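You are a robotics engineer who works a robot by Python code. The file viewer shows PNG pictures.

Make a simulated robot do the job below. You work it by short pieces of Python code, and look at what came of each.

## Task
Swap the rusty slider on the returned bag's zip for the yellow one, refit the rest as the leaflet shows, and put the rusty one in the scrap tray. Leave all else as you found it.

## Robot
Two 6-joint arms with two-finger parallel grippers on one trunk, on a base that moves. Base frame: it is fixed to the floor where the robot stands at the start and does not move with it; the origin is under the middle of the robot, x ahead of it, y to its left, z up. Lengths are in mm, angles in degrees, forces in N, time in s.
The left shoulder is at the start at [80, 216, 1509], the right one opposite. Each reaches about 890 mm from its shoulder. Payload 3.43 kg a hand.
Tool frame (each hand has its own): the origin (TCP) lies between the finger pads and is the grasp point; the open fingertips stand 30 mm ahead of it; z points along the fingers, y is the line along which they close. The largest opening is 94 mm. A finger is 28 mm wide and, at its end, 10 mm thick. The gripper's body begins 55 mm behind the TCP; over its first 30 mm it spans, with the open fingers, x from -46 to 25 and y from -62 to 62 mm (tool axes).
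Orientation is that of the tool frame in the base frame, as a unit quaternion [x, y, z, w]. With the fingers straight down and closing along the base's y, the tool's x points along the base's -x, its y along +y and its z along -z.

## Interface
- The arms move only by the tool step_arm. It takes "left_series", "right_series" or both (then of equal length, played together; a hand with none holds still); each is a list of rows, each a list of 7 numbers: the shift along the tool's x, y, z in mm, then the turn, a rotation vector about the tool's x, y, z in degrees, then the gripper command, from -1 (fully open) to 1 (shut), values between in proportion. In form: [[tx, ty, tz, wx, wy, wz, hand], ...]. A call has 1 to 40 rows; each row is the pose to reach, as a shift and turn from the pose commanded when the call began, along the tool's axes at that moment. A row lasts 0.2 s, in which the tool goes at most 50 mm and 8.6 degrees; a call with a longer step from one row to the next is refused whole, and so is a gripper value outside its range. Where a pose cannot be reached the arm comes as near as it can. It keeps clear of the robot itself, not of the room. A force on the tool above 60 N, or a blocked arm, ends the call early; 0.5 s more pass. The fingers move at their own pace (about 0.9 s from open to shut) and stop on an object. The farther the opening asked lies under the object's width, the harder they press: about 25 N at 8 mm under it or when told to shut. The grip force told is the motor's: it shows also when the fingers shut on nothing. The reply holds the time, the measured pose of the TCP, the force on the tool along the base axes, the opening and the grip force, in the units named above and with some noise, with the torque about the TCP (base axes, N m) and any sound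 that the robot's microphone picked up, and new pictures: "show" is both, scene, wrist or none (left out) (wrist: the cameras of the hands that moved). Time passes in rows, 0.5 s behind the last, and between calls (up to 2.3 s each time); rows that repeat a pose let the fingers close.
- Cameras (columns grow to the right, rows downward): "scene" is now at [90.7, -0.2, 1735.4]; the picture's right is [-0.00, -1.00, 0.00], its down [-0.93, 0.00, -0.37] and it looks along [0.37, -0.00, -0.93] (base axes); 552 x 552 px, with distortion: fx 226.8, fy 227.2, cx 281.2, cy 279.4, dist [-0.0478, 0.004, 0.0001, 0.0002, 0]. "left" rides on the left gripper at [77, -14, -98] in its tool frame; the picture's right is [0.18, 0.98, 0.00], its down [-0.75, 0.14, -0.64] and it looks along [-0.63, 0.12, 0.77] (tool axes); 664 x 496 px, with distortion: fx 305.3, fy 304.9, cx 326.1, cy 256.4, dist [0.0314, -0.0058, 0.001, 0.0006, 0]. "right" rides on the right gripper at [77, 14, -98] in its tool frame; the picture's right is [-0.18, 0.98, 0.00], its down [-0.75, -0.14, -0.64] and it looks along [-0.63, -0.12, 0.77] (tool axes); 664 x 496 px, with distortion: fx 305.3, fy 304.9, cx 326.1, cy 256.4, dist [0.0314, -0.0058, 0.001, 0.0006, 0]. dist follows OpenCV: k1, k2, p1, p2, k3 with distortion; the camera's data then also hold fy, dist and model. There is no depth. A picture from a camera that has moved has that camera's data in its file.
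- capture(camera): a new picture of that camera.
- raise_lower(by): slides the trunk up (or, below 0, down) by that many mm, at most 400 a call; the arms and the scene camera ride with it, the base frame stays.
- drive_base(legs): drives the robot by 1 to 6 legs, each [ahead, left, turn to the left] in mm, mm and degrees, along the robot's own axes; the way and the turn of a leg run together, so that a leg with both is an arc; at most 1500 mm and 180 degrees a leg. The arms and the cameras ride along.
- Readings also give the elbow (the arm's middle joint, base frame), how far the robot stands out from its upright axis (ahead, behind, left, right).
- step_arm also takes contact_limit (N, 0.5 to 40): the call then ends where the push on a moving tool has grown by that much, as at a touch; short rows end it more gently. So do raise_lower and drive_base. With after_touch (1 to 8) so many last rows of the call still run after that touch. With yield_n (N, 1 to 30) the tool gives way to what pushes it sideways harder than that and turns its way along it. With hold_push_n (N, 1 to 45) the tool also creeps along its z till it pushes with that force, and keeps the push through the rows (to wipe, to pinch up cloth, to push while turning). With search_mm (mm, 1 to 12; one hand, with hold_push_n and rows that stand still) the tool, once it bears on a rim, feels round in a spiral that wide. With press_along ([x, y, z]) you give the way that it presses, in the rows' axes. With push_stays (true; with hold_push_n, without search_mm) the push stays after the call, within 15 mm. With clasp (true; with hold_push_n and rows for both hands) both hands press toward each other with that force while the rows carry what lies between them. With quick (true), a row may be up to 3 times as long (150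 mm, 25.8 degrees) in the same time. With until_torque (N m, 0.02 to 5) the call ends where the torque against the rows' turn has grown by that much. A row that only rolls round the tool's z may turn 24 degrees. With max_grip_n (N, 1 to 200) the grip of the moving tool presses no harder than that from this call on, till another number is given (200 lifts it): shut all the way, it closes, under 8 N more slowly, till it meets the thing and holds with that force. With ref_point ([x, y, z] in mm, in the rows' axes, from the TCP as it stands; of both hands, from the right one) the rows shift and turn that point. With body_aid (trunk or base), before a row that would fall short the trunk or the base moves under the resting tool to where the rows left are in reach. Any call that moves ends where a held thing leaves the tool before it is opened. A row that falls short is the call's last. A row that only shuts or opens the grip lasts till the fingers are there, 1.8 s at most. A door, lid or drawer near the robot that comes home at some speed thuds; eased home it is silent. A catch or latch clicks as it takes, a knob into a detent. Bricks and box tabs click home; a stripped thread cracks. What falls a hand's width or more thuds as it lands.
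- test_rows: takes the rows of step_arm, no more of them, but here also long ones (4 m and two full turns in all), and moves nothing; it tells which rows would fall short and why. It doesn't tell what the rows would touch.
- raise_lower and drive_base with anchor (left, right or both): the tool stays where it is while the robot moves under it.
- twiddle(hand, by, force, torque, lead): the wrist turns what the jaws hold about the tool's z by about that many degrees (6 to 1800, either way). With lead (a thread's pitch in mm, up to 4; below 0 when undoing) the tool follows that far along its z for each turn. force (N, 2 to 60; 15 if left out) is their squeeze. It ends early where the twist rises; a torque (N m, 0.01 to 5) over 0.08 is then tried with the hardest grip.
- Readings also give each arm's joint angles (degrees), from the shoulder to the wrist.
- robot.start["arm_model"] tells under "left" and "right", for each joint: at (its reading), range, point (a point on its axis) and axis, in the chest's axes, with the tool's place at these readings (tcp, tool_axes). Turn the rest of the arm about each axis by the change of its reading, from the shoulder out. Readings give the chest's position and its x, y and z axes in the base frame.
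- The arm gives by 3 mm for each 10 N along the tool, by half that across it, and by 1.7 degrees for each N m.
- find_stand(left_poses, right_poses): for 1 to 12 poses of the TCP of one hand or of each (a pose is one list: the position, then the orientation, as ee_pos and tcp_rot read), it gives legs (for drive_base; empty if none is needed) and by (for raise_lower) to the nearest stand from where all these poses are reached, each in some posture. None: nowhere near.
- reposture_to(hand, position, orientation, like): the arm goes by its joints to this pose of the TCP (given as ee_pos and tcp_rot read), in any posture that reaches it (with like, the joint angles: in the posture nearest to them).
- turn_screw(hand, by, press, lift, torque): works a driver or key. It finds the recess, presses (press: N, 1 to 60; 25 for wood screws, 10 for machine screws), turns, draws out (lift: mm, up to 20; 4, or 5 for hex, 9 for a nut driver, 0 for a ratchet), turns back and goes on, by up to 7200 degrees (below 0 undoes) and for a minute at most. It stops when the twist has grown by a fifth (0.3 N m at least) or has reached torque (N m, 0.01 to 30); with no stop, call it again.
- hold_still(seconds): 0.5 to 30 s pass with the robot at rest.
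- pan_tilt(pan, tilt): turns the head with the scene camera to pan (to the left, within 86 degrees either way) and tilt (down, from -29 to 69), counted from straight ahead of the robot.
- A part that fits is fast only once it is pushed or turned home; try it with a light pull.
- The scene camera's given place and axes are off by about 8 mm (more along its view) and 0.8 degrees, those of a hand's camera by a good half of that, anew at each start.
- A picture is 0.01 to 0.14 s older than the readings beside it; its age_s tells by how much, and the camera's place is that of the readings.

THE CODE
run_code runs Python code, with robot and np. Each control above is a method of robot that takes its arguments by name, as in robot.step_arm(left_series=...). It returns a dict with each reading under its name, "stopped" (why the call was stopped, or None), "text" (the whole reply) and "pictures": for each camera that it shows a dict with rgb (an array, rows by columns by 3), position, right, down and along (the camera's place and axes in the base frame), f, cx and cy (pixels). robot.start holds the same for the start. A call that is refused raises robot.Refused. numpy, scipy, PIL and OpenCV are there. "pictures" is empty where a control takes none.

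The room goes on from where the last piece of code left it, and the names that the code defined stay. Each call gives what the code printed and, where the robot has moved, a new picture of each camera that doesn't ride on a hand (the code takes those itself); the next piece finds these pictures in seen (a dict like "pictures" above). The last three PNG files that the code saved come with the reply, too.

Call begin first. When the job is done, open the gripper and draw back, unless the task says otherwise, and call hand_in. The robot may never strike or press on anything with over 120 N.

Request:
begin()

```text
The code runs in /workdir/runs/start0.
clock: 0.0
left_ee_pos: [548.7, 340.3, 1057.4]
left_tcp_rot: [-0.001, 1.0, 0.0, 0.0]
left_force: [-0.2, -0.1, -0.4]
left_wrist_torque: [0.01, 0.01, -0.01]
left_opening: 93.9
left_gripper_force: 0.0
left_joint angles: [14.9, 22.8, 0.0, 87.3, 0.0, -110.1, -14.9]
left_elbow: [249.2, 261.5, 1187.5]
right_ee_pos: [476.4, -542.3, 1056.4]
right_tcp_rot: [0.001, 1.0, 0.0, 0.0]
right_force: [0.6, 0.6, -0.3]
right_wrist_torque: [0.01, -0.01, 0.02]
right_opening: 94.0
right_gripper_force: 0.0
right_joint angles: [39.4, 27.4, 0.0, 79.8, 0.0, -107.2, -39.4]
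right_elbow: [235.9, -342.2, 1203.9]
trunk travel left (down, up): [-840.0, 0.0]
robot x, y, heading: [-3.0, 2.0, -0.2]
stands out: [596.0, 332.0, 402.0, 604.0]
chest position: [0.3, 0.3, 1507.6]
chest axes: [[1.0, 0.0, -0.0003], [0.0, 1.0, 0.0], [0.0003, 0.0, 1.0]]
head pan, tilt: [-0.1, 68.3]
at 0 s; pictures: scene
```

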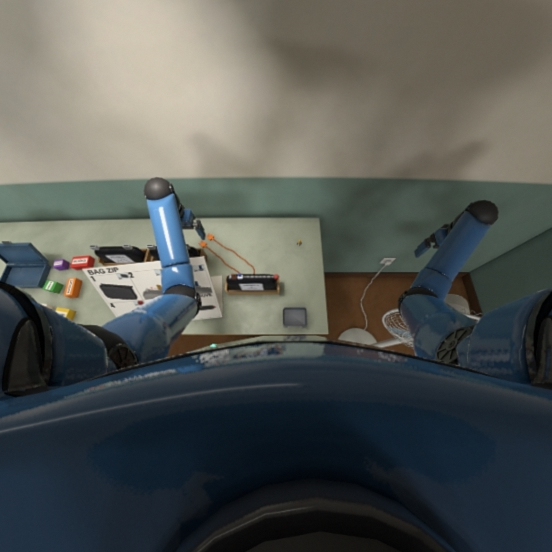

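```python
from PIL import Image
import json
print(robot.start.keys())
print(robot.start['arm_model'])
p=robot.start['pictures']['scene']
print({k:v for k,v in p.items() if k!='rgb'})
def save(rgb,name,scale=1,box=None):
    im=Image.fromarray(np.asarray(rgb).astype(np.uint8))
    if box: im=im.crop(box)
    if scale!=1: im=im.resize((int(im.width*scale),int(im.height*scale)),Image.LANCZOS)
    im.save(name)
save(p['rgb'],'s.png',3,(0,180,380,380))
r=robot.capture(camera='left'); print(r['text']); save(r['pictures']['left']['rgb'],'l.png',1.5)
r=robot.capture(camera='right'); save(r['pictures']['right']['rgb'],'r.png')
```

```text
dict_keys(['stopped', 'text', 'clock', 'left_ee_pos', 'left_tcp_rot', 'left_force', 'left_wrist_torque', 'left_opening', 'left_gripper_force', 'left_joint angles', 'left_elbow', 'right_ee_pos', 'right_tcp_rot', 'right_force', 'right_wrist_torque', 'right_opening', 'right_gripper_force', 'right_joint angles', 'right_elbow', 'trunk travel left (down, up)', 'robot x, y, heading', 'stands out', 'chest position', 'chest axes', 'head pan, tilt', 'pictures', 'arm_model'])
{'left': {'at': [14.9, 22.75, 0.0, 87.3, 0.0, -110.06, -14.9], 'range': [[-107.0, 107.0], [-66.0, 124.0], [0.0, 0.0], [2.0, 147.0], [-164.0, 164.0], [-115.0, 115.0], [-172.0, 172.0]], 'point': [[79.6, 215.7, 102.1], [79.6, 215.7, 0.2], [120.3, 226.5, -100.0], [248.1, 260.5, -319.7], [352.7, 288.3, -319.6], [548.7, 340.5, -245.5], [548.7, 340.5, -315.5]], 'axis': [[-0.0003, 0.0, 1.0], [0.2572, -0.9664, 0.0001], [0.0, 0.0, 0.0], [0.2572, -0.9664, 0.0001], [-0.9077, -0.2416, -0.3431], [0.2572, -0.9664, 0.0001], [-0.0002, 0.0, 1.0]], 'slides': [False, False, False, False, False, False, False], 'tcp': [548.7, 340.5, -450.5], 'tool_axes': [[-1.0, 0.0, -0.0002], [0.0, 1.0, 0.0], [0.0002, 0.0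, -1.0]]}, 'right': {'at': [39.42, 27.39, 0.0, 79.82, -0.01, -107.21, -39.42], 'range': [[-107.0, 107.0], [-66.0, 124.0], [0.0, 0.0], [2.0, 147.0], [-164.0, 164.0], [-115.0, 115.0], [-172.0, 172.0]], 'point': [[79.6, -215.6, 102.1], [79.6, -215.6, 0.2], [118.3, -247.3, -96.3], [233.9, -342.3, -304.5], [317.3, -410.9, -309.8], [476.6, -541.9, -245.9], [476.7, -541.9, -315.9]], 'axis': [[0.0003, 0.0, -1.0], [-0.6351, -0.7725, -0.0001], [0.0, 0.0, 0.0], [-0.6351, -0.7725, -0.0001], [0.7378, -0.6066, 0.296], [-0.6351, -0.7724, 0.0], [0.0002, -0.0001, -1.0]], 'slides': [False, False, False, False, False, False, False], 'tcp': [476.7, -541.9, -450.9], 'tool_axes': [[-1.0, 0.0001, -0.0002], [0.0001, 1.0, -0.0001], [0.0002, -0.0001, -1.0]]}}
{'position': array([ 9.0700e+01, -2.0000e-01,  1.7354e+03]), 'right': array([-0.0025, -1.    ,  0.    ]), 'down': array([-0.9294,  0.0023, -0.369 ]), 'along': array([ 3.690e-01, -9.000e-04, -9.294e-01]), 'f': 226.8, 'cx': 281.2, 'cy': 279.4, 'fy': 227.2, 'dist': array([-0.0478,  0.004 ,  0.0001,  0.0002,  0.    ]), 'model': 'radial', 'age_s': 0.026}
taken
at 0 s; pictures: s.png, l.png, r.png
```

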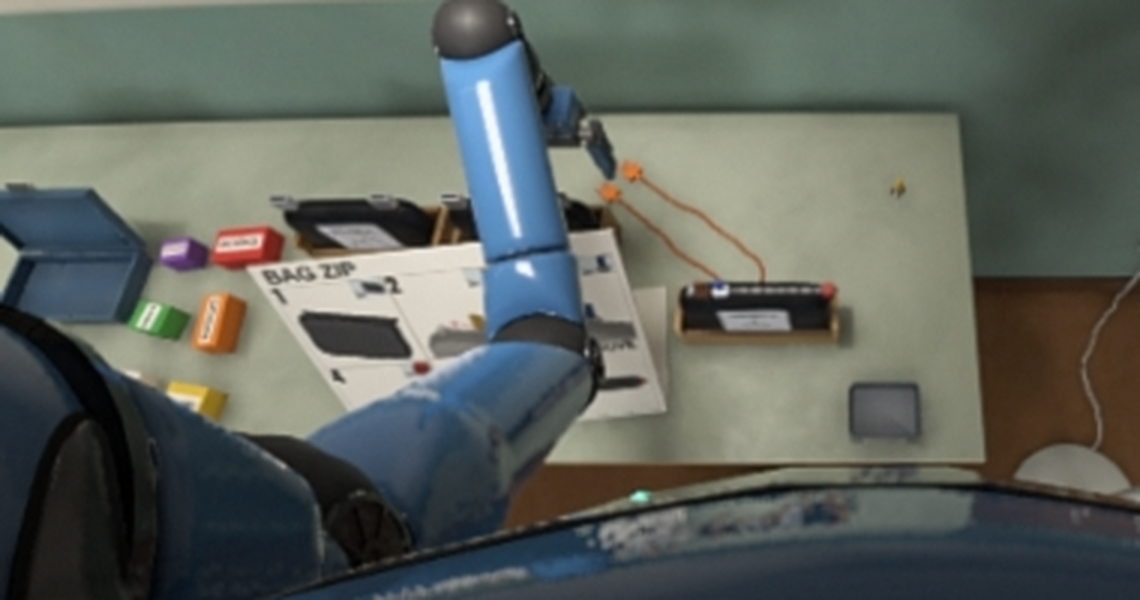

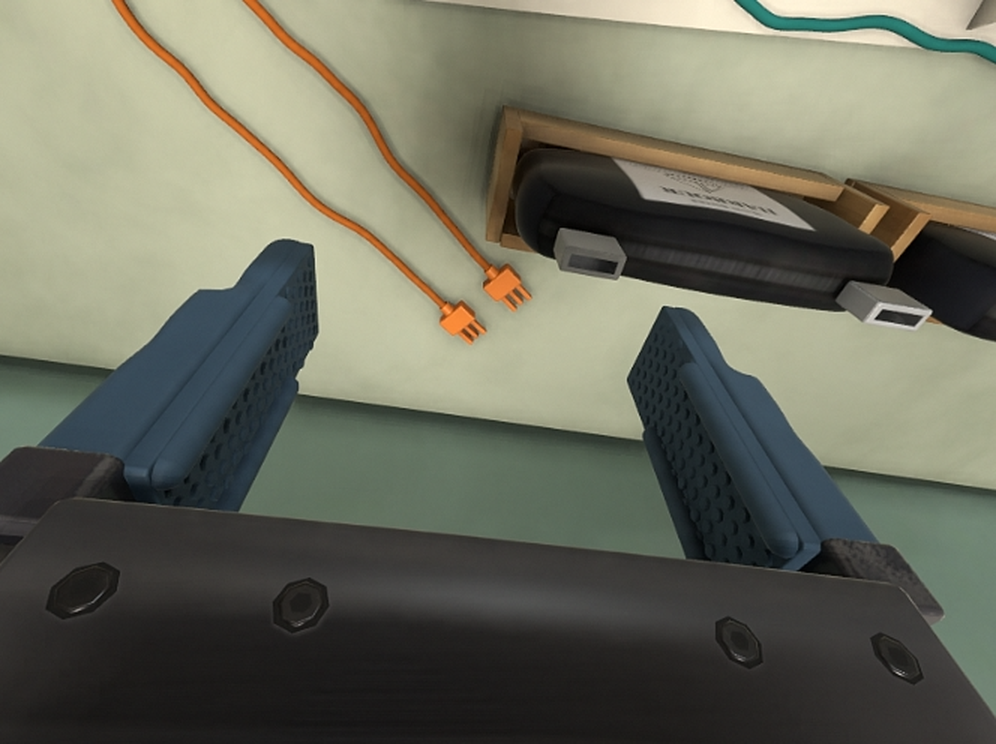

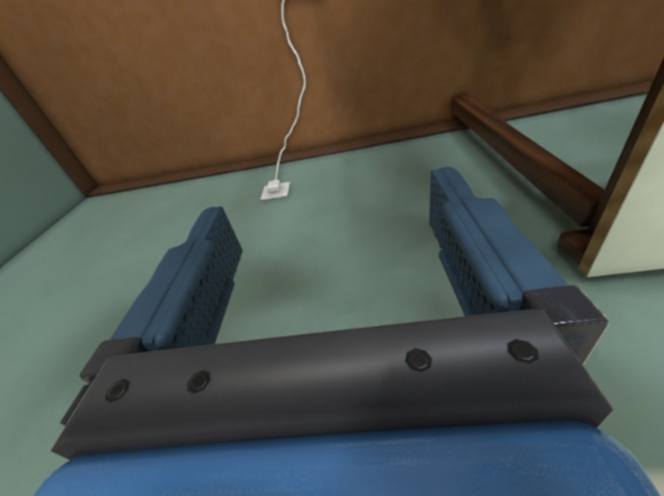

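```python
import cv2
from scipy.spatial.transform import Rotation as R, Slerp
np.set_printoptions(precision=2,suppress=True,linewidth=150)
S={'last':robot.start}
def upd(r):
    if 'left_ee_pos' in r: S['last']=r
    return r
def pose(h):
    r=S['last']; return np.array(r[h+'_ee_pos'],float), R.from_quat(r[h+'_tcp_rot'])
def ray(p,u,v):
    K=np.array([[p['f'],0,p['cx']],[0,p.get('fy',p['f']),p['cy']],[0,0,1]])
    x,y=cv2.undistortPoints(np.array([[[u,v]]],float),K,np.array(p['dist'],float))[0,0]
    d=x*np.array(p['right'])+y*np.array(p['down'])+np.array(p['along'])
    return np.array(p['position'],float), d/np.linalg.norm(d)
def onz(p,u,v,z):
    o,d=ray(p,u,v); return o+d*(z-o[2])/d[2]
def onplane(p,u,v,pt,n):
    o,d=ray(p,u,v); n=np.array(n,float); return o+d*((np.array(pt)-o)@n)/(d@n)
def proj(p,X):
    X=np.atleast_2d(np.array(X,float))-np.array(p['position'])
    c=np.stack([X@np.array(p['right']),X@np.array(p['down']),X@np.array(p['along'])],1)
    K=np.array([[p['f'],0,p['cx']],[0,p.get('fy',p['f']),p['cy']],[0,0,1]])
    return cv2.projectPoints(c,np.zeros(3),np.zeros(3),K,np.array(p['dist'],float))[0][:,0]
def tri(obs):
    A=np.zeros((3,3));b=np.zeros(3);rs=[]
    for p,u,v in obs:
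        o,d=ray(p,u,v);M=np.eye(3)-np.outer(d,d);A+=M;b+=M@o;rs.append((o,M))
    X=np.linalg.solve(A,b)
    return X,np.array([np.linalg.norm(M@(X-o)) for o,M in rs])
def cap(c): return robot.capture(camera=c)['pictures'][c]
L0=cap('left'); S0=robot.start['pictures']['scene']
print({k:v for k,v in L0.items() if k!='rgb'})
print(tri([(L0,458/1.5,320/1.5),(S0,632/3,180+171/3)]))
print(tri([(L0,503/1.5,283/1.5),(S0,609/3,180+193/3)]))
```

```text
{'position': array([ 473.1,  325.6, 1155.6]), 'right': array([-0.18,  0.98,  0.  ]), 'down': array([0.75, 0.14, 0.64]), 'along': array([ 0.63,  0.12, -0.77]), 'f': 305.3, 'cx': 326.1, 'cy': 256.4, 'fy': 304.9, 'dist': array([ 0.03, -0.01,  0.  ,  0.  ,  0.  ]), 'model': 'radial', 'age_s': 0.028}
(array([688.86, 339.55, 800.57]), array([5.48, 5.48]))
(array([652.7 , 374.33, 790.2 ]), array([4.07, 4.07]))
at 0 s; pictures: none, as the robot has not moved
```

```python
for n,(u,v,z) in dict(leafBR=(665,410,790),leafTR=(612,232,950),leafTL=(250,265,950),tabFR=(985,462,790),tabBR=(958,114,790),tray=(885,410,800),yellow=(897,187,795),holderL=(678,342,820),holderR=(838,342,820),zipL=(690,290,880),zipR=(830,290,880)).items():
    print(n,onz(S0,u/3,180+v/3,z))
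def rows_to(h,P,Q,g,step=40,astep=7,n=None,start=None):
    p0,q0=start if start else CMD[h]
    P=np.array(P,float)
    d=q0.inv().apply(P-p0); w=(q0.inv()*Q).as_rotvec(degrees=True)
    if n is None: n=max(1,int(np.ceil(max(np.linalg.norm(d)/step,np.linalg.norm(w)/astep))))
    return [list(d*(i/n))+list(w*(i/n))+[g] for i in range(1,n+1)]
CMD={h:pose(h) for h in('left','right')}
G={'left':-1,'right':-1}
print(CMD)
DOWN=R.from_quat([0,1,0,0])
print(robot.test_rows(left_series=rows_to('left',[330,480,1200],DOWN,-1))['text'])
```

```text
leafBR [297.41 251.11 790.  ]
leafTR [495.73 299.95 950.  ]
leafTL [451.49 780.39 950.  ]
tabFR [ 224.44 -194.32  790.  ]
tabBR [ 798.7  -194.55  790.  ]
tray [294.97 -58.26 800.  ]
yellow [654.09 -86.63 795.  ]
holderL [388.13 233.56 820.  ]
holderR [387.75   6.98 820.  ]
zipL [442.85 208.26 880.  ]
zipR [442.34  17.43 880.  ]
{'left': (array([ 548.7,  340.3, 1057.4]), Rotation.from_matrix(array([[-1., -0.,  0.],
                            [-0.,  1.,  0.],
                            [-0.,  0., -1.]]))), 'right': (array([ 476.4, -542.3, 1056.4]), Rotation.from_matrix(array([[-1.,  0.,  0.],
                            [ 0.,  1.,  0.],
                            [ 0.,  0., -1.]])))}
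left hand would fall short: row 2, 3, 4, 5, 6, 7, 8 (row 2: joint 5 at its end (1 is at the shoulder); short by 33.0 mm and 0.0 degrees; no clear posture reaches the last pose from here; it does with the base -300.0 mm ahead and 0.0 to the left; it does with the tool turned by [21.0, -21.0, 0.0] degrees about the base axes; with body_aid the robot looks for a place from which the rows are in reach)
at 0 s; pictures: scene
```

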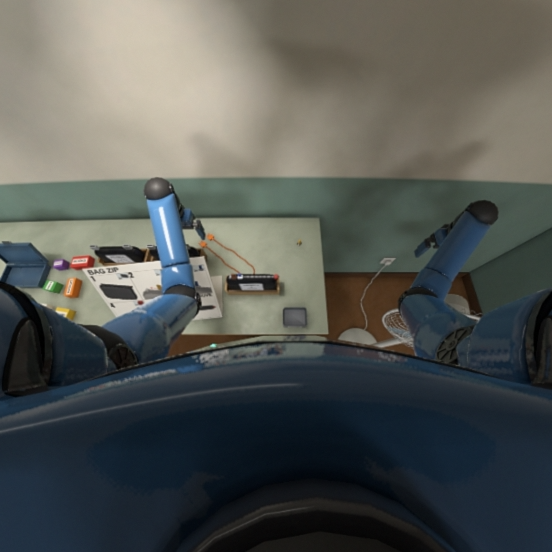

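```python
from scipy.optimize import least_squares
AM=robot.start['arm_model']
def fk(h,q,chest=None):
    m=AM[h]; Rm=np.eye(3); t=np.zeros(3); pts=[]
    for i in range(7):
        a=np.array(m['axis'][i]); p=np.array(m['point'][i])
        pts.append(Rm@p+t)
        if np.linalg.norm(a)<.5: continue
        Ri=R.from_rotvec(a/np.linalg.norm(a)*np.radians(q[i]-m['at'][i])).as_matrix()
        t=Rm@(p-Ri@p)+t; Rm=Rm@Ri
    P=Rm@np.array(m['tcp'])+t; Q=Rm@np.array(m['tool_axes']).T
    if chest is None: chest=(np.array(S['last']['chest position']),np.array(S['last']['chest axes']).T)
    c,A=chest
    return c+A@P,R.from_matrix(A@Q),np.array([c+A@p for p in pts])
def ik(h,P,Q,chest=None,seeds=None,nrand=12):
    m=AM[h]; idx=[0,1,3,4,5,6]; lo=np.array([m['range'][i][0] for i in idx]);hi=np.array([m['range'][i][1] for i in idx])
    def full(x): q=np.zeros(7);q[idx]=x;return q
    def f(x):
        p,r,_=fk(h,full(x),chest); return np.r_[p-P,(r*Q.inv()).as_rotvec(degrees=True)*5]
    rng=np.random.default_rng(0); out=[]
    sd=[np.array(s)[idx] for s in (seeds or [S['last'][h+'_joint angles']])]+[rng.uniform(lo,hi) for _ in range(nrand)]
    for s in sd:
        r=least_squares(f,np.clip(s,lo+.1,hi-.1),bounds=(lo,hi),max_nfev=60)
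        if np.linalg.norm(r.fun)<1:
            q=full(r.x)
            if not any(np.abs(q-o).max()<2 for o in out): out.append(q)
    return out
def ori(z,x):
    z=np.array(z,float);z/=np.linalg.norm(z);x=np.array(x,float);x-=z*(x@z);x/=np.linalg.norm(x)
    return R.from_matrix(np.stack([x,np.cross(z,x),z],1))
def campose(h,P,Q):
    s=-1 if h=='left' else 1
    return np.array(P)+Q.apply([77,14*s,-98]),Q.apply([-.63,-.12*s,.77])
print(fk('left',S['last']['left_joint angles'])[0])
for P,Q in [([330,480,1060],DOWN),([330,480,1060],ori([1,0,-.4],[0,0,1])),([330,480,1060],ori([.2,0,-1],[-1,0,0]))]:
    print(P,campose('left',P,Q),ik('left',np.array(P),Q))
```

```text
[ 549.11  340.86 1057.36]
[330, 480, 1060] (array([ 253.,  466., 1158.]), array([ 0.63,  0.12, -0.77])) []
[330, 480, 1060] (array([ 267.61,  494.  , 1167.89]), array([ 0.48, -0.12, -0.87])) [array([  77.27,  -13.54,    0.  ,  108.28, -113.14,   80.02,  -80.75]), array([ 77.26, -13.54,   0.  , 108.29,  66.86, -80.03,  99.26])]
[330, 480, 1060] (array([ 235.28,  466.  , 1141.  ]), array([ 0.77,  0.12, -0.63])) [array([  51.51,    0.34,    0.  ,  117.48,    9.43, -110.47,  -47.64])]
at 0 s; pictures: none, as the robot has not moved
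```

```python
def brief(r,hs=('left','right')):
    s=f"t={r.get('clock')} stopped={r.get('stopped')}"
    for h in hs:
        s+=f"\n {h}: p={r[h+'_ee_pos']} q={r[h+'_tcp_rot']} F={r[h+'_force']} T={r[h+'_wrist_torque']} open={r[h+'_opening']} gf={r[h+'_gripper_force']} j={r[h+'_joint angles']}"
    extra=[l for l in r['text'].split('\n') if not any(l.startswith(k) for k in('clock','left_','right_','trunk','robot x','stands','chest','head'))]
    print(s, '\n ', ' | '.join(extra))
def move(h,P,Q=None,g=None,step=40,astep=7,n=None,hold=0,quiet=False,**kw):
    if Q is None: Q=CMD[h][1]
    if g is not None: G[h]=g
    rows=rows_to(h,P,Q,G[h],step,astep,n)
    rows+= [rows[-1]]*hold
    r=upd(robot.step_arm(**{h+'_series':rows},**kw))
    p,q=pose(h)
    if r['stopped'] or np.linalg.norm(p-np.array(P))>12: CMD[h]=(p,q)
    else: CMD[h]=(np.array(P,float),Q)
    if not quiet: brief(r,(h,))
    return r
def repo(h,P,Q,like=None):
    kw={} if like is None else {'like':[float(x) for x in like]}
    r=upd(robot.reposture_to(hand=h,position=[float(x) for x in P],orientation=[float(x) for x in Q.as_quat()],**kw))
    CMD[h]=pose(h); brief(r,(h,)); return r
Q1=ori([1,0,-1],[-1,0,-1])
print(ik('left',np.array([620,340,1200]),Q1))
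print(robot.test_rows(left_series=rows_to('left',[620,340,1200],Q1,-1))['text'])
Q2=ori([1,0,-.15],[0,0,1])
print(ik('left',np.array([330,480,1170]),Q2),campose('left',[330,480,1170],Q2))
r=move('left',[620,340,1200],Q1)
```

```text
[array([ 17.42,  17.52,   0.  , 111.6 ,  12.26, -85.58, -13.47])]
every row is in reach
[array([  79.85,  -13.24,    0.  ,  119.58, -101.13,   82.79,  -72.19]), array([ 79.84, -13.23,   0.  , 119.59,  78.87, -82.79, 107.83])] (array([ 244.51,  494.  , 1260.69]), array([ 0.67, -0.12, -0.74]))
t=1.9 stopped=None
 left: p=[621.2, 340.5, 1200.9] q=[-0.001, 0.924, 0.001, 0.381] F=[-0.8, 0.3, -0.1] T=[0.01, -0.02, 0.01] open=93.9 gf=0.1 j=[17.4, 17.8, 0.0, 111.2, 12.2, -85.7, -13.5] 
  left joints allow a turn about the tool's z of: [150.0, -180.0]
at 2 s; pictures: scene
```

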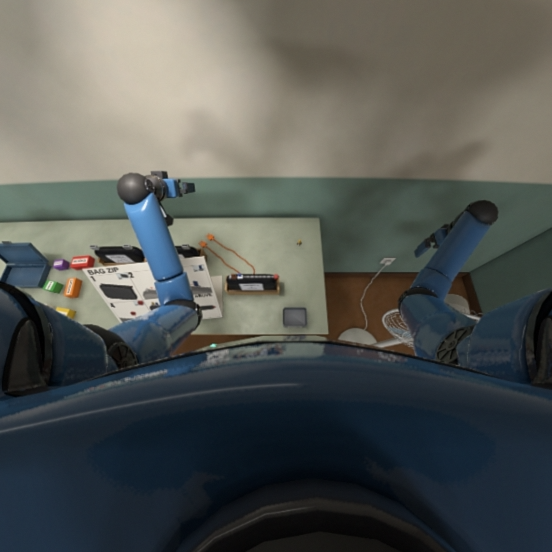

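```python
sol=ik('left',np.array([350,500,1190]),Q2);print(sol)
r=repo('left',[350,500,1190],Q2,like=[s for s in sol if s[4]>0][0])
L1=cap('left'); save(L1['rgb'],'l.png',2)
```

```text
[array([  76.64,   -8.76,    0.  ,  119.22, -102.83,   80.67,  -67.47]), array([ 76.64,  -8.75,   0.  , 119.23,  77.17, -80.68, 112.54])]
Traceback (most recent call last):
  File "code6", line 3, in <module>
    r=repo('left',[350,500,1190],Q2,like=[s for s in sol if s[4]>0][0])
  File "code5", line 21, in repo
    r=upd(robot.reposture_to(hand=h,position=[float(x) for x in P],orientation=[float(x) for x in Q.as_quat()],**kw))
          ~~~~~~~~~~~~~~~~~~^^^^^^^^^^^^^^^^^^^^^^^^^^^^^^^^^^^^^^^^^^^^^^^^^^^^^^^^^^^^^^^^^^^^^^^^^^^^^^^^^^^^^^^^
Refused: it found no way there; nothing moved
at 2 s; pictures: scene
```

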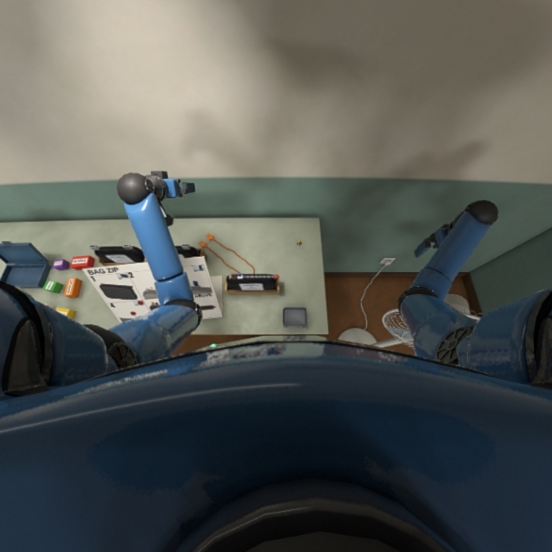

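```python
for P,t in [([330,500,1130],25),([330,500,1130],35),([300,500,1100],20),([360,500,1160],35)]:
    Q=ori([np.sin(np.radians(t)),0,-np.cos(np.radians(t))],[-1,0,0])
    print(P,t,campose('left',P,Q),ik('left',np.array(P),Q,nrand=3))
    print(robot.test_rows(left_series=rows_to('left',P,Q,-1))['text'])
```

```text
[330, 500, 1130] 25 (array([ 218.8 ,  486.  , 1186.28]), array([ 0.9 ,  0.12, -0.43])) [array([  60.05,    2.96,    0.  ,  125.38,   23.51, -113.39,  -47.76]), array([  60.06,    2.96,    0.  ,  125.38, -156.49,  113.38,  132.23])]
every row is in reach
[330, 500, 1130] 35 (array([ 210.71,  486.  , 1166.11]), array([ 0.96,  0.12, -0.27])) [array([  64.96,   -0.69,    0.  ,  125.91,   32.71, -105.93,  -50.31]), array([  64.97,   -0.69,    0.  ,  125.91, -147.3 ,  105.92,  129.67])]
every row is in reach
[300, 500, 1100] 20 (array([ 194.13,  486.  , 1165.75]), array([ 0.86,  0.12, -0.51])) [array([  62.13,    0.06,    0.  ,  123.99,   19.2 , -113.21,  -52.83]), array([  62.15,    0.06,    0.  ,  124.  , -160.8 ,  113.2 ,  127.16])]
every row is in reach
[360, 500, 1160] 35 (array([ 240.71,  486.  , 1196.11]), array([ 0.96,  0.12, -0.27])) [array([  60.19,    4.03,    0.  ,  126.67,   31.66, -108.56,  -43.94]), array([  60.21,    4.02,    0.  ,  126.67, -148.34,  108.55,  136.05])]
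every row is in reach
at 2 s; pictures: scene
```

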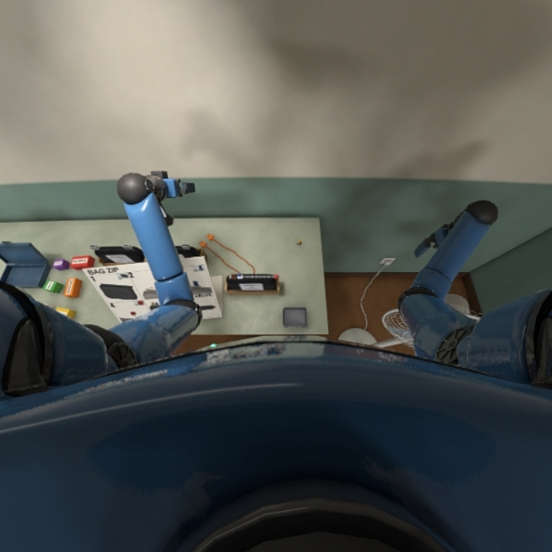

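```python
def tilt(t,yaw=0):
    return R.from_euler('z',yaw,degrees=True)*ori([np.sin(np.radians(t)),0,-np.cos(np.radians(t))],[-np.cos(np.radians(t)),0,-np.sin(np.radians(t))])
r=move('left',[360,500,1170],tilt(38),quiet=True)
r=move('left',[310,490,1100],tilt(20))
L1=cap('left'); save(L1['rgb'][::-1,::-1],'l.png',2)
```

```text
t=5.2 stopped=None
 left: p=[311.3, 489.9, 1099.6] q=[0.002, 0.984, -0.001, 0.175] F=[0.0, -0.6, 0.3] T=[0.0, 0.02, 0.04] open=93.9 gf=0.0 j=[59.8, -0.5, 0.0, 124.4, 19.0, -112.5, -50.9] 
  left joints allow a turn about the tool's z of: [120.0, -220.0]
at 5 s; pictures: scene, l.png
```

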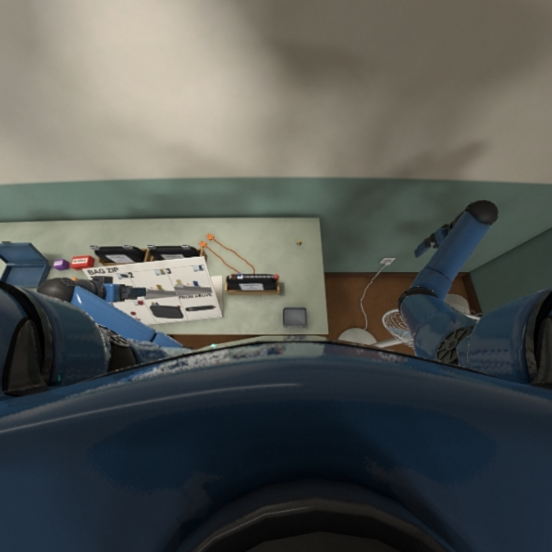

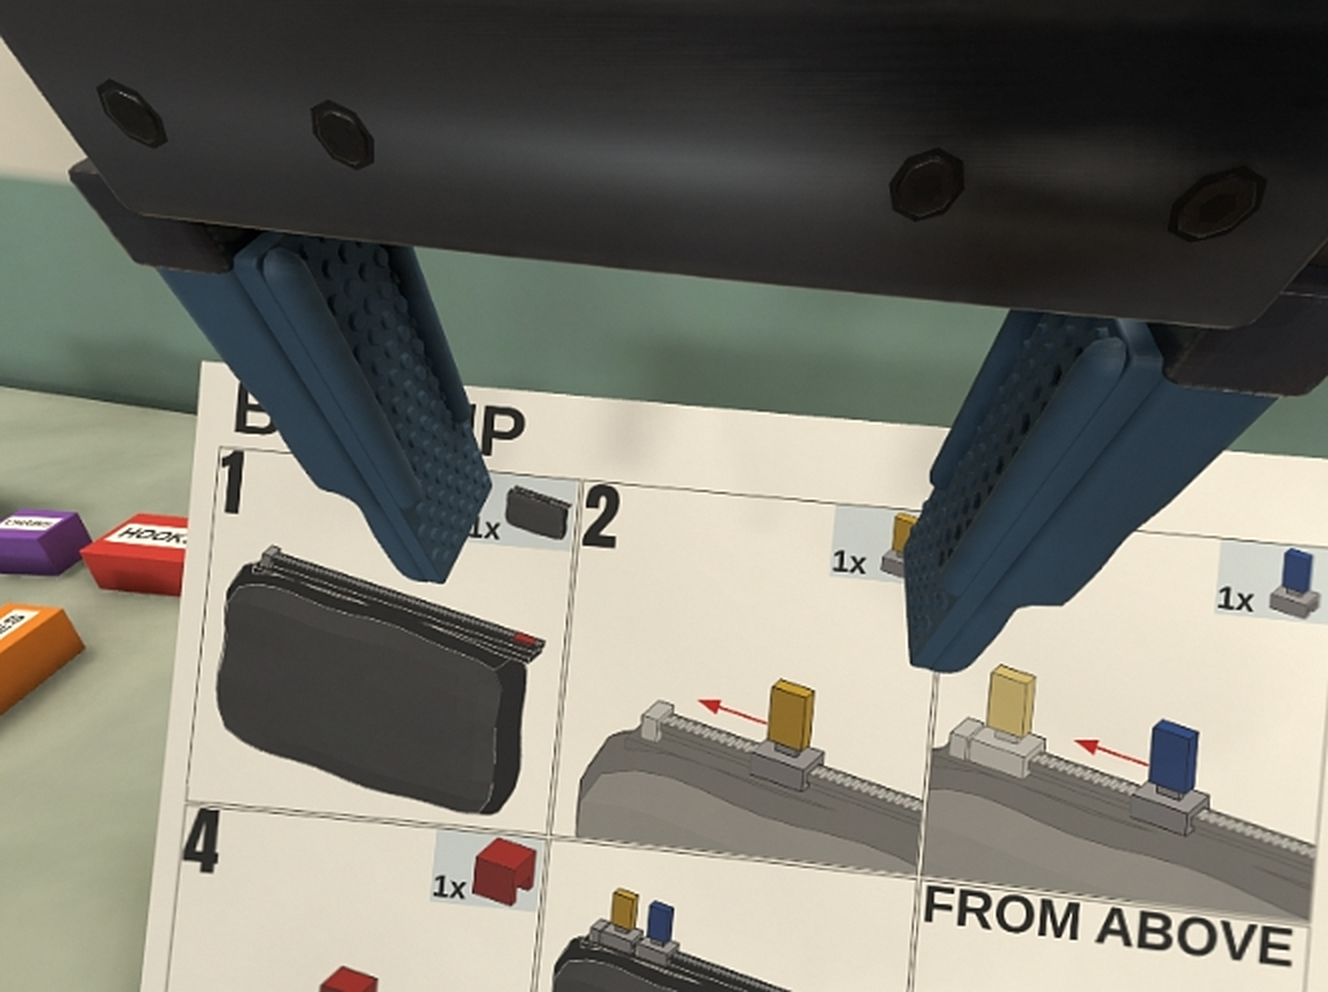

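```python
print(tri([(L1,663-203/2,495-362/2),(S0,250/3,180+265/3)]))
for P,t in [([270,470,1010],5),([260,470,1000],10),([250,450,980],10)]:
    Q=tilt(t);print(P,t,campose('left',P,Q),ik('left',np.array(P),Q,nrand=1))
    print(robot.test_rows(left_series=rows_to('left',P,Q,-1))['text'])
```

```text
(array([ 391.63,  665.43, 1074.69]), array([7.74, 7.74]))
[270, 470, 1010] 5 (array([ 184.75,  456.  , 1100.92]), array([ 0.69,  0.12, -0.71])) [array([  55.83,   -6.6 ,    0.  ,  116.03,    4.31, -106.58,  -54.5 ])]
every row is in reach
[260, 470, 1000] 10 (array([ 167.15,  456.  , 1083.14]), array([ 0.75,  0.12, -0.65])) [array([  60.33,   -9.33,    0.  ,  116.38,    8.86, -101.93,  -58.11])]
every row is in reach
[250, 450, 980] 10 (array([ 157.15,  436.  , 1063.14]), array([ 0.75,  0.12, -0.65])) [array([ 60.08, -13.38,   0.  , 116.36,   8.73, -97.87, -58.49])]
left hand would fall short: row 4 (row 4: the arm would meet the robot's body; short by 7.0 mm and 1.0 degrees; the last pose is in reach with the trunk moved by -50.0 mm; with body_aid the robot looks for a place from which the rows are in reach)
at 5 s; pictures: scene
```

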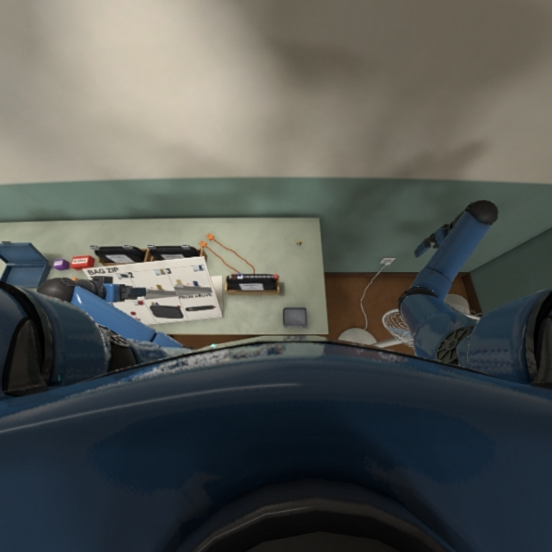

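```python
r=move('left',[260,460,1010],tilt(6))
L2=cap('left'); save(L2['rgb'][::-1,::-1],'l.png',2)
```

```text
t=6.2 stopped=None
 left: p=[261.8, 460.6, 1009.2] q=[0.003, 0.999, 0.002, 0.053] F=[0.1, 1.1, -0.1] T=[-0.02, 0.0, -0.03] open=93.9 gf=0.0 j=[56.9, -9.1, 0.0, 118.0, 5.2, -105.5, -55.7] 
  left joints allow a turn about the tool's z of: [110.0, -220.0]
at 6 s; pictures: scene, l.png
```

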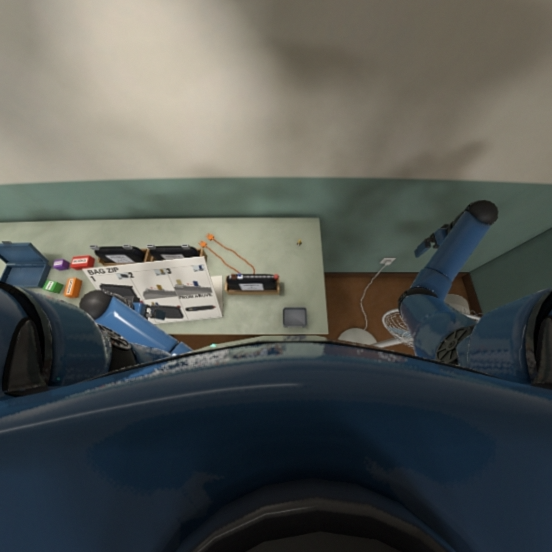

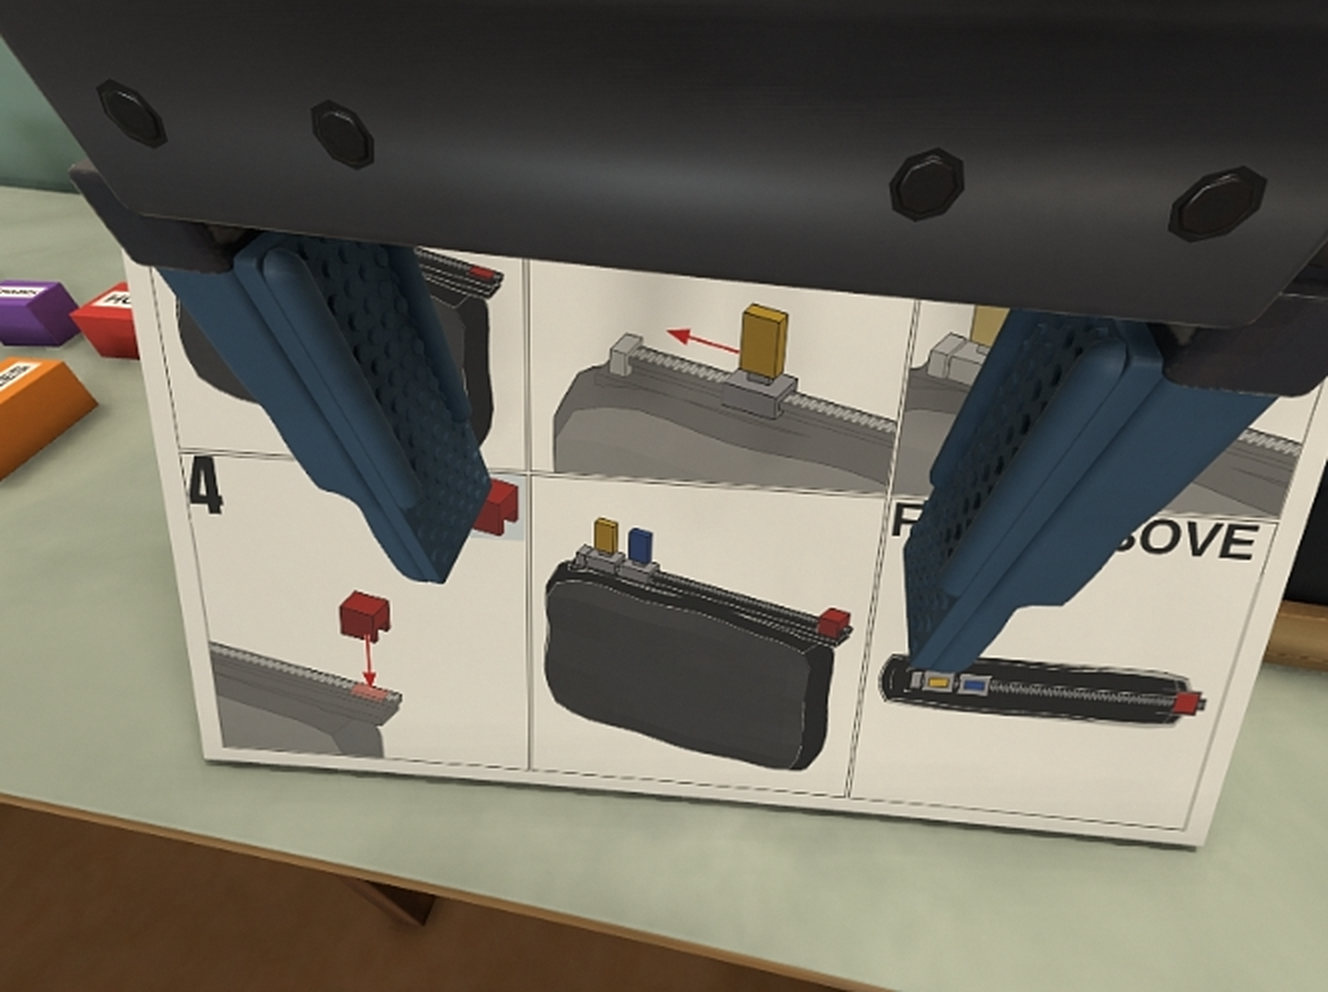

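```python
r=move('left',[290,400,1000],tilt(10),quiet=True)
L3=cap('left'); save(L3['rgb'][::-1,::-1],'l.png',2.5,(130,140,664,440))
r=move('left',[335,420,1105],tilt(25),quiet=True)
L4=cap('left'); save(L4['rgb'][::-1,::-1],'l2.png',2.5,(100,150,664,496))
```

```text
at 8 s; pictures: scene, l.png, l2.png
```

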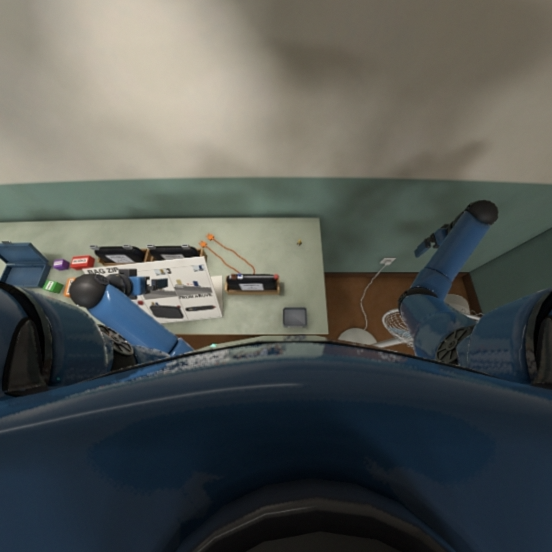

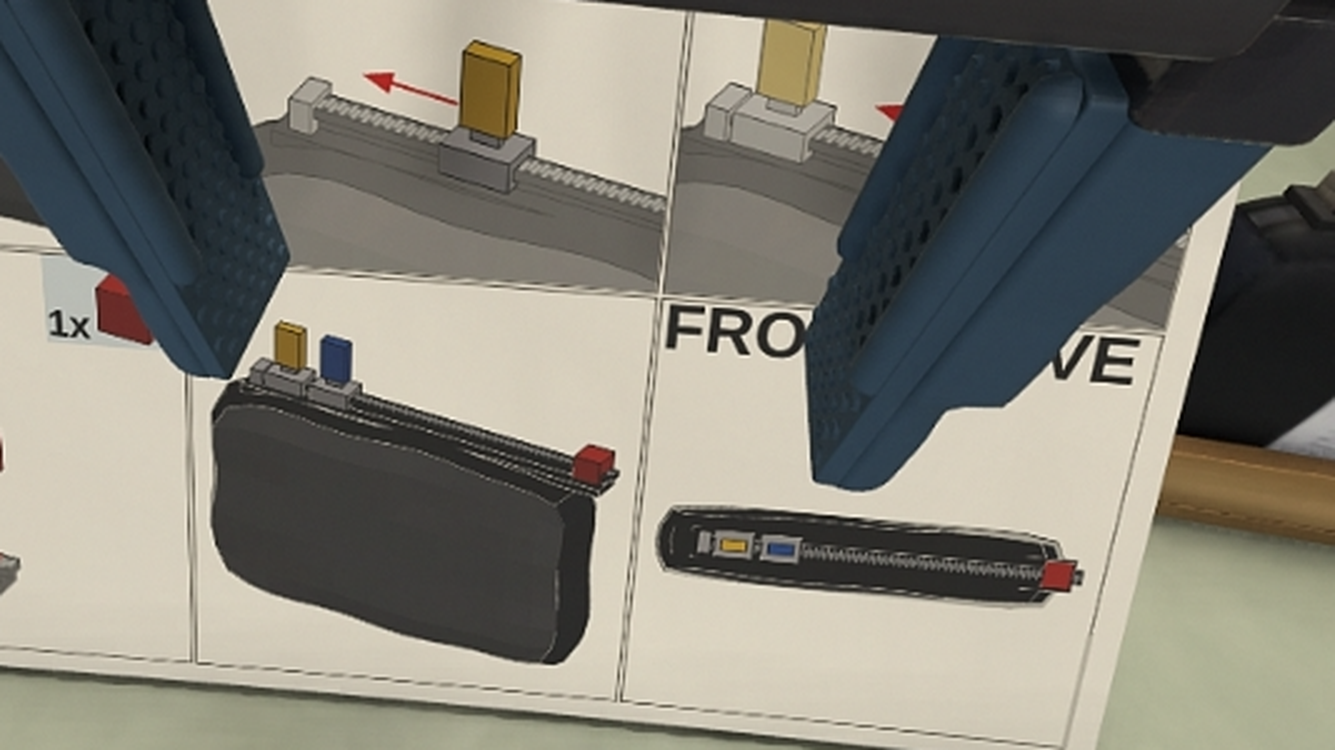

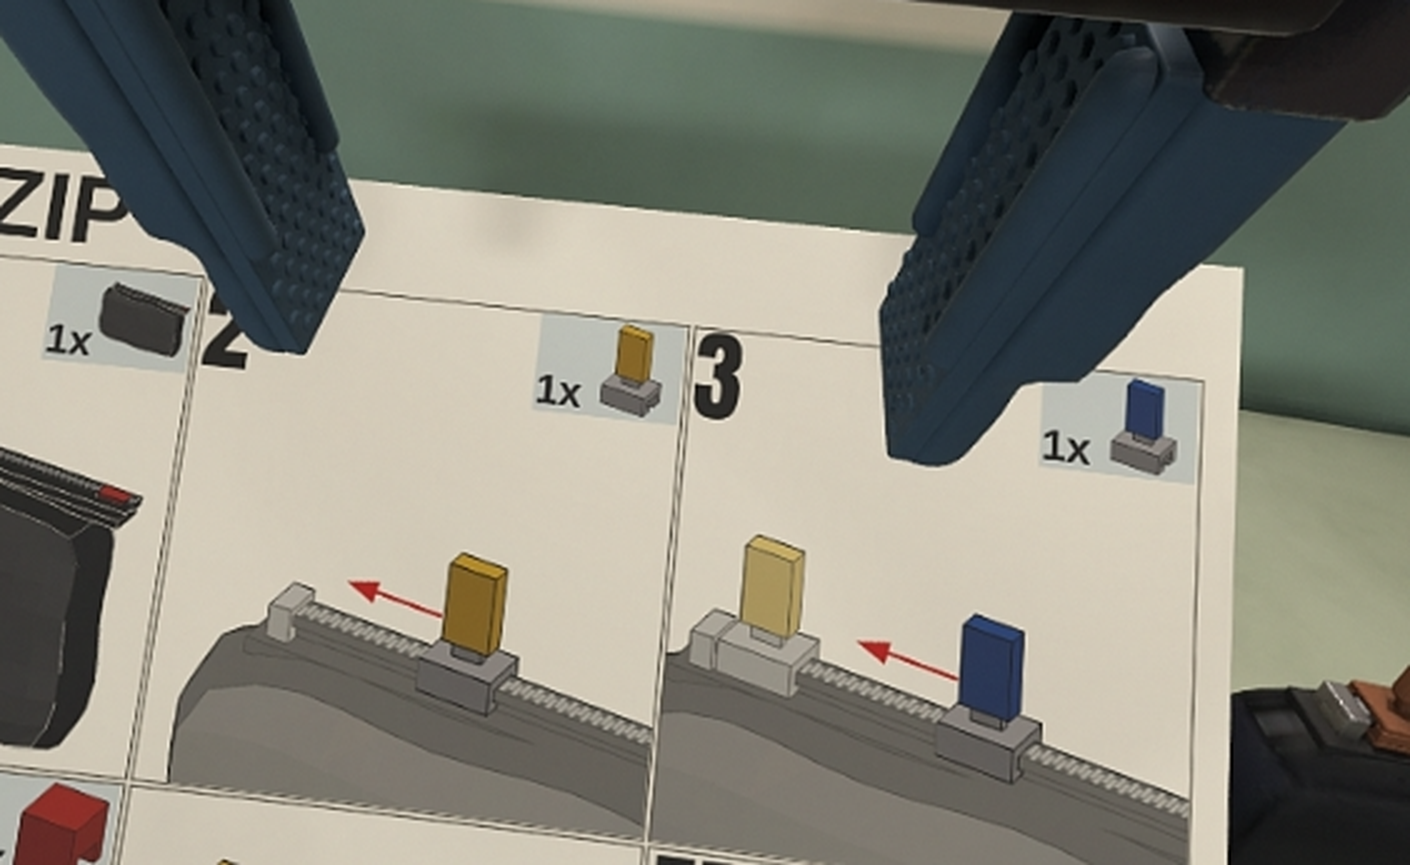

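```python
r=move('left',[350,480,1165],tilt(36),quiet=True)
P=[380,100,1020]
print(ik('right',np.array(P),DOWN,nrand=1))
print(robot.test_rows(right_series=rows_to('right',P,DOWN,-1))['text'])
r=move('right',[450,-100,1040],DOWN,quiet=True)
r=move('right',P,DOWN)
R1=cap('right'); save(R1['rgb'][::-1,::-1],'r.png',2)
```

```text
[array([ -46.35,   13.53,    0.  ,   93.99,    0.02, -107.51,   46.35])]
every row is in reach
t=13.9 stopped=None
 right: p=[378.6, 101.7, 1018.2] q=[0.001, 1.0, -0.001, 0.0] F=[0.0, 0.7, 0.2] T=[0.0, 0.04, -0.04] open=94.0 gf=0.1 j=[-46.8, 13.7, 0.0, 93.5, -0.1, -107.2, 46.8] 
  right joints allow a turn about the tool's z of: [120.0, -210.0]
at 14 s; pictures: scene, r.png
```

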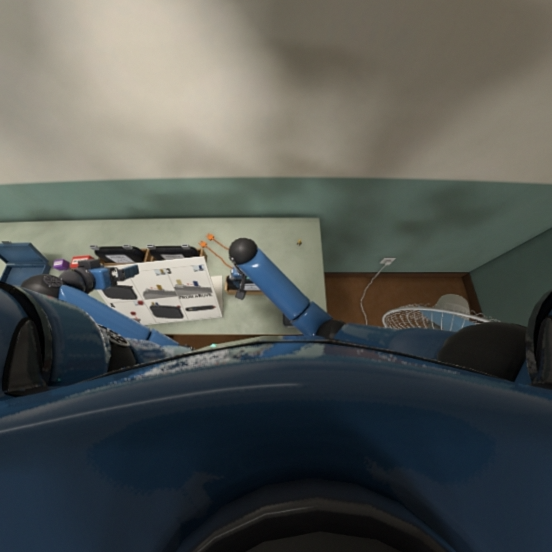

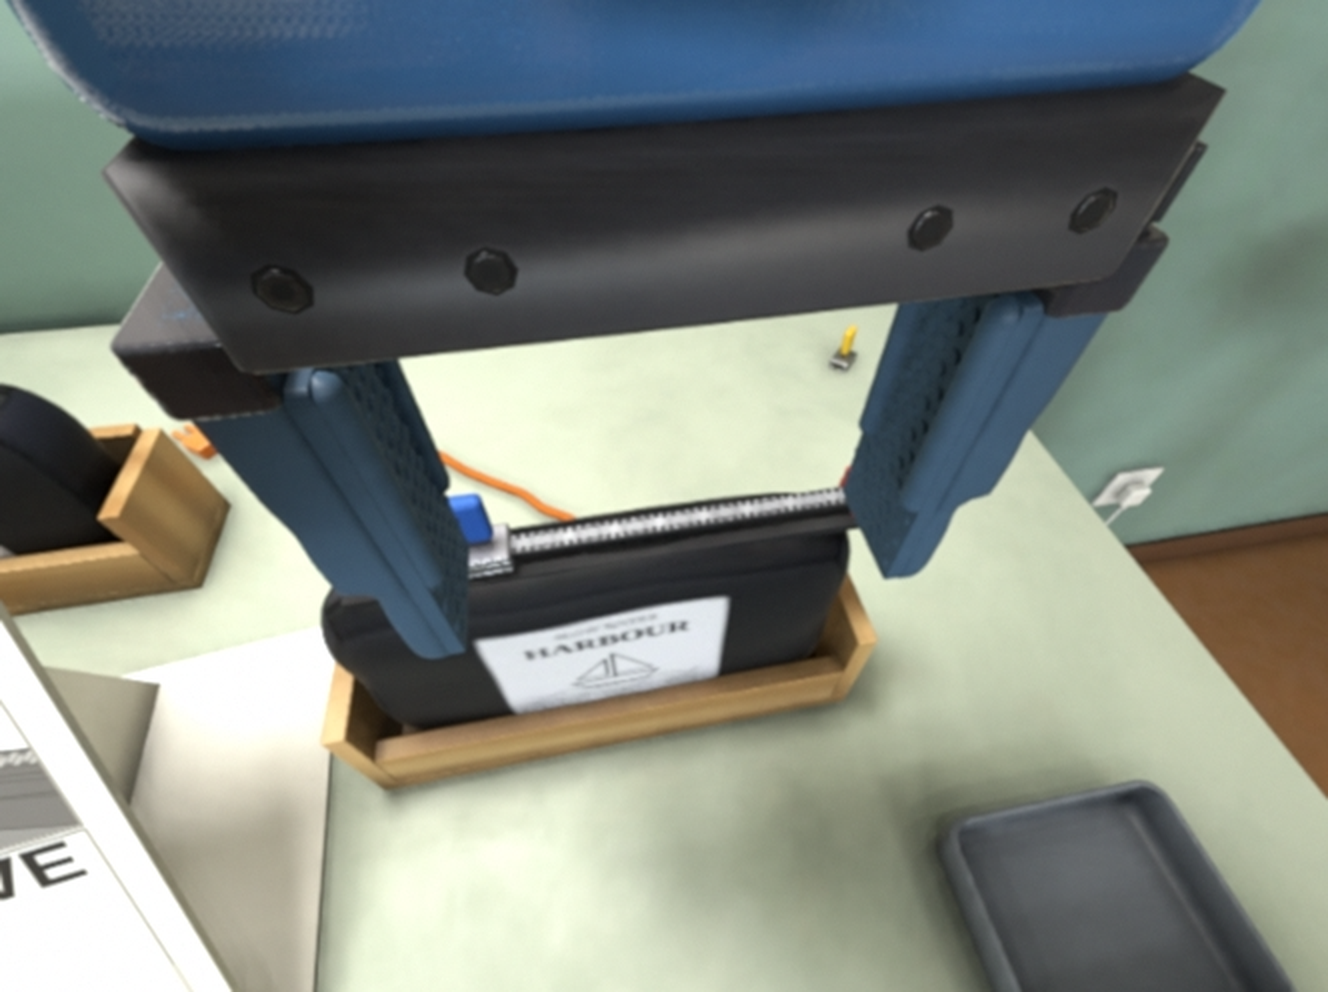

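```python
def F(p,x,y,s=2,box=(0,0)):  # flipped picture coords -> raw obs
    return (p,663-((x+.5)/s-.5+box[0]),495-((y+.5)/s-.5+box[1]))
print(tri([F(R1,463,498),(S0,720/3,180+287/3)]))
print(tri([F(R1,845,358),(S0,897/3,180+190/3)]))
r=move('right',[450,140,1020],DOWN,quiet=True)
R2=cap('right'); save(R2['rgb'][::-1,::-1],'r.png',2)
r=move('right',[450,30,1020],DOWN,quiet=True)
R3=cap('right'); save(R3['rgb'][::-1,::-1],'r2.png',2)
```

```text
(array([ 394.07,  146.15, 1006.08]), array([3.37, 3.37]))
(array([643.03, -82.9 , 809.67]), array([3.55, 3.55]))
at 16 s; pictures: scene, r.png, r2.png
```

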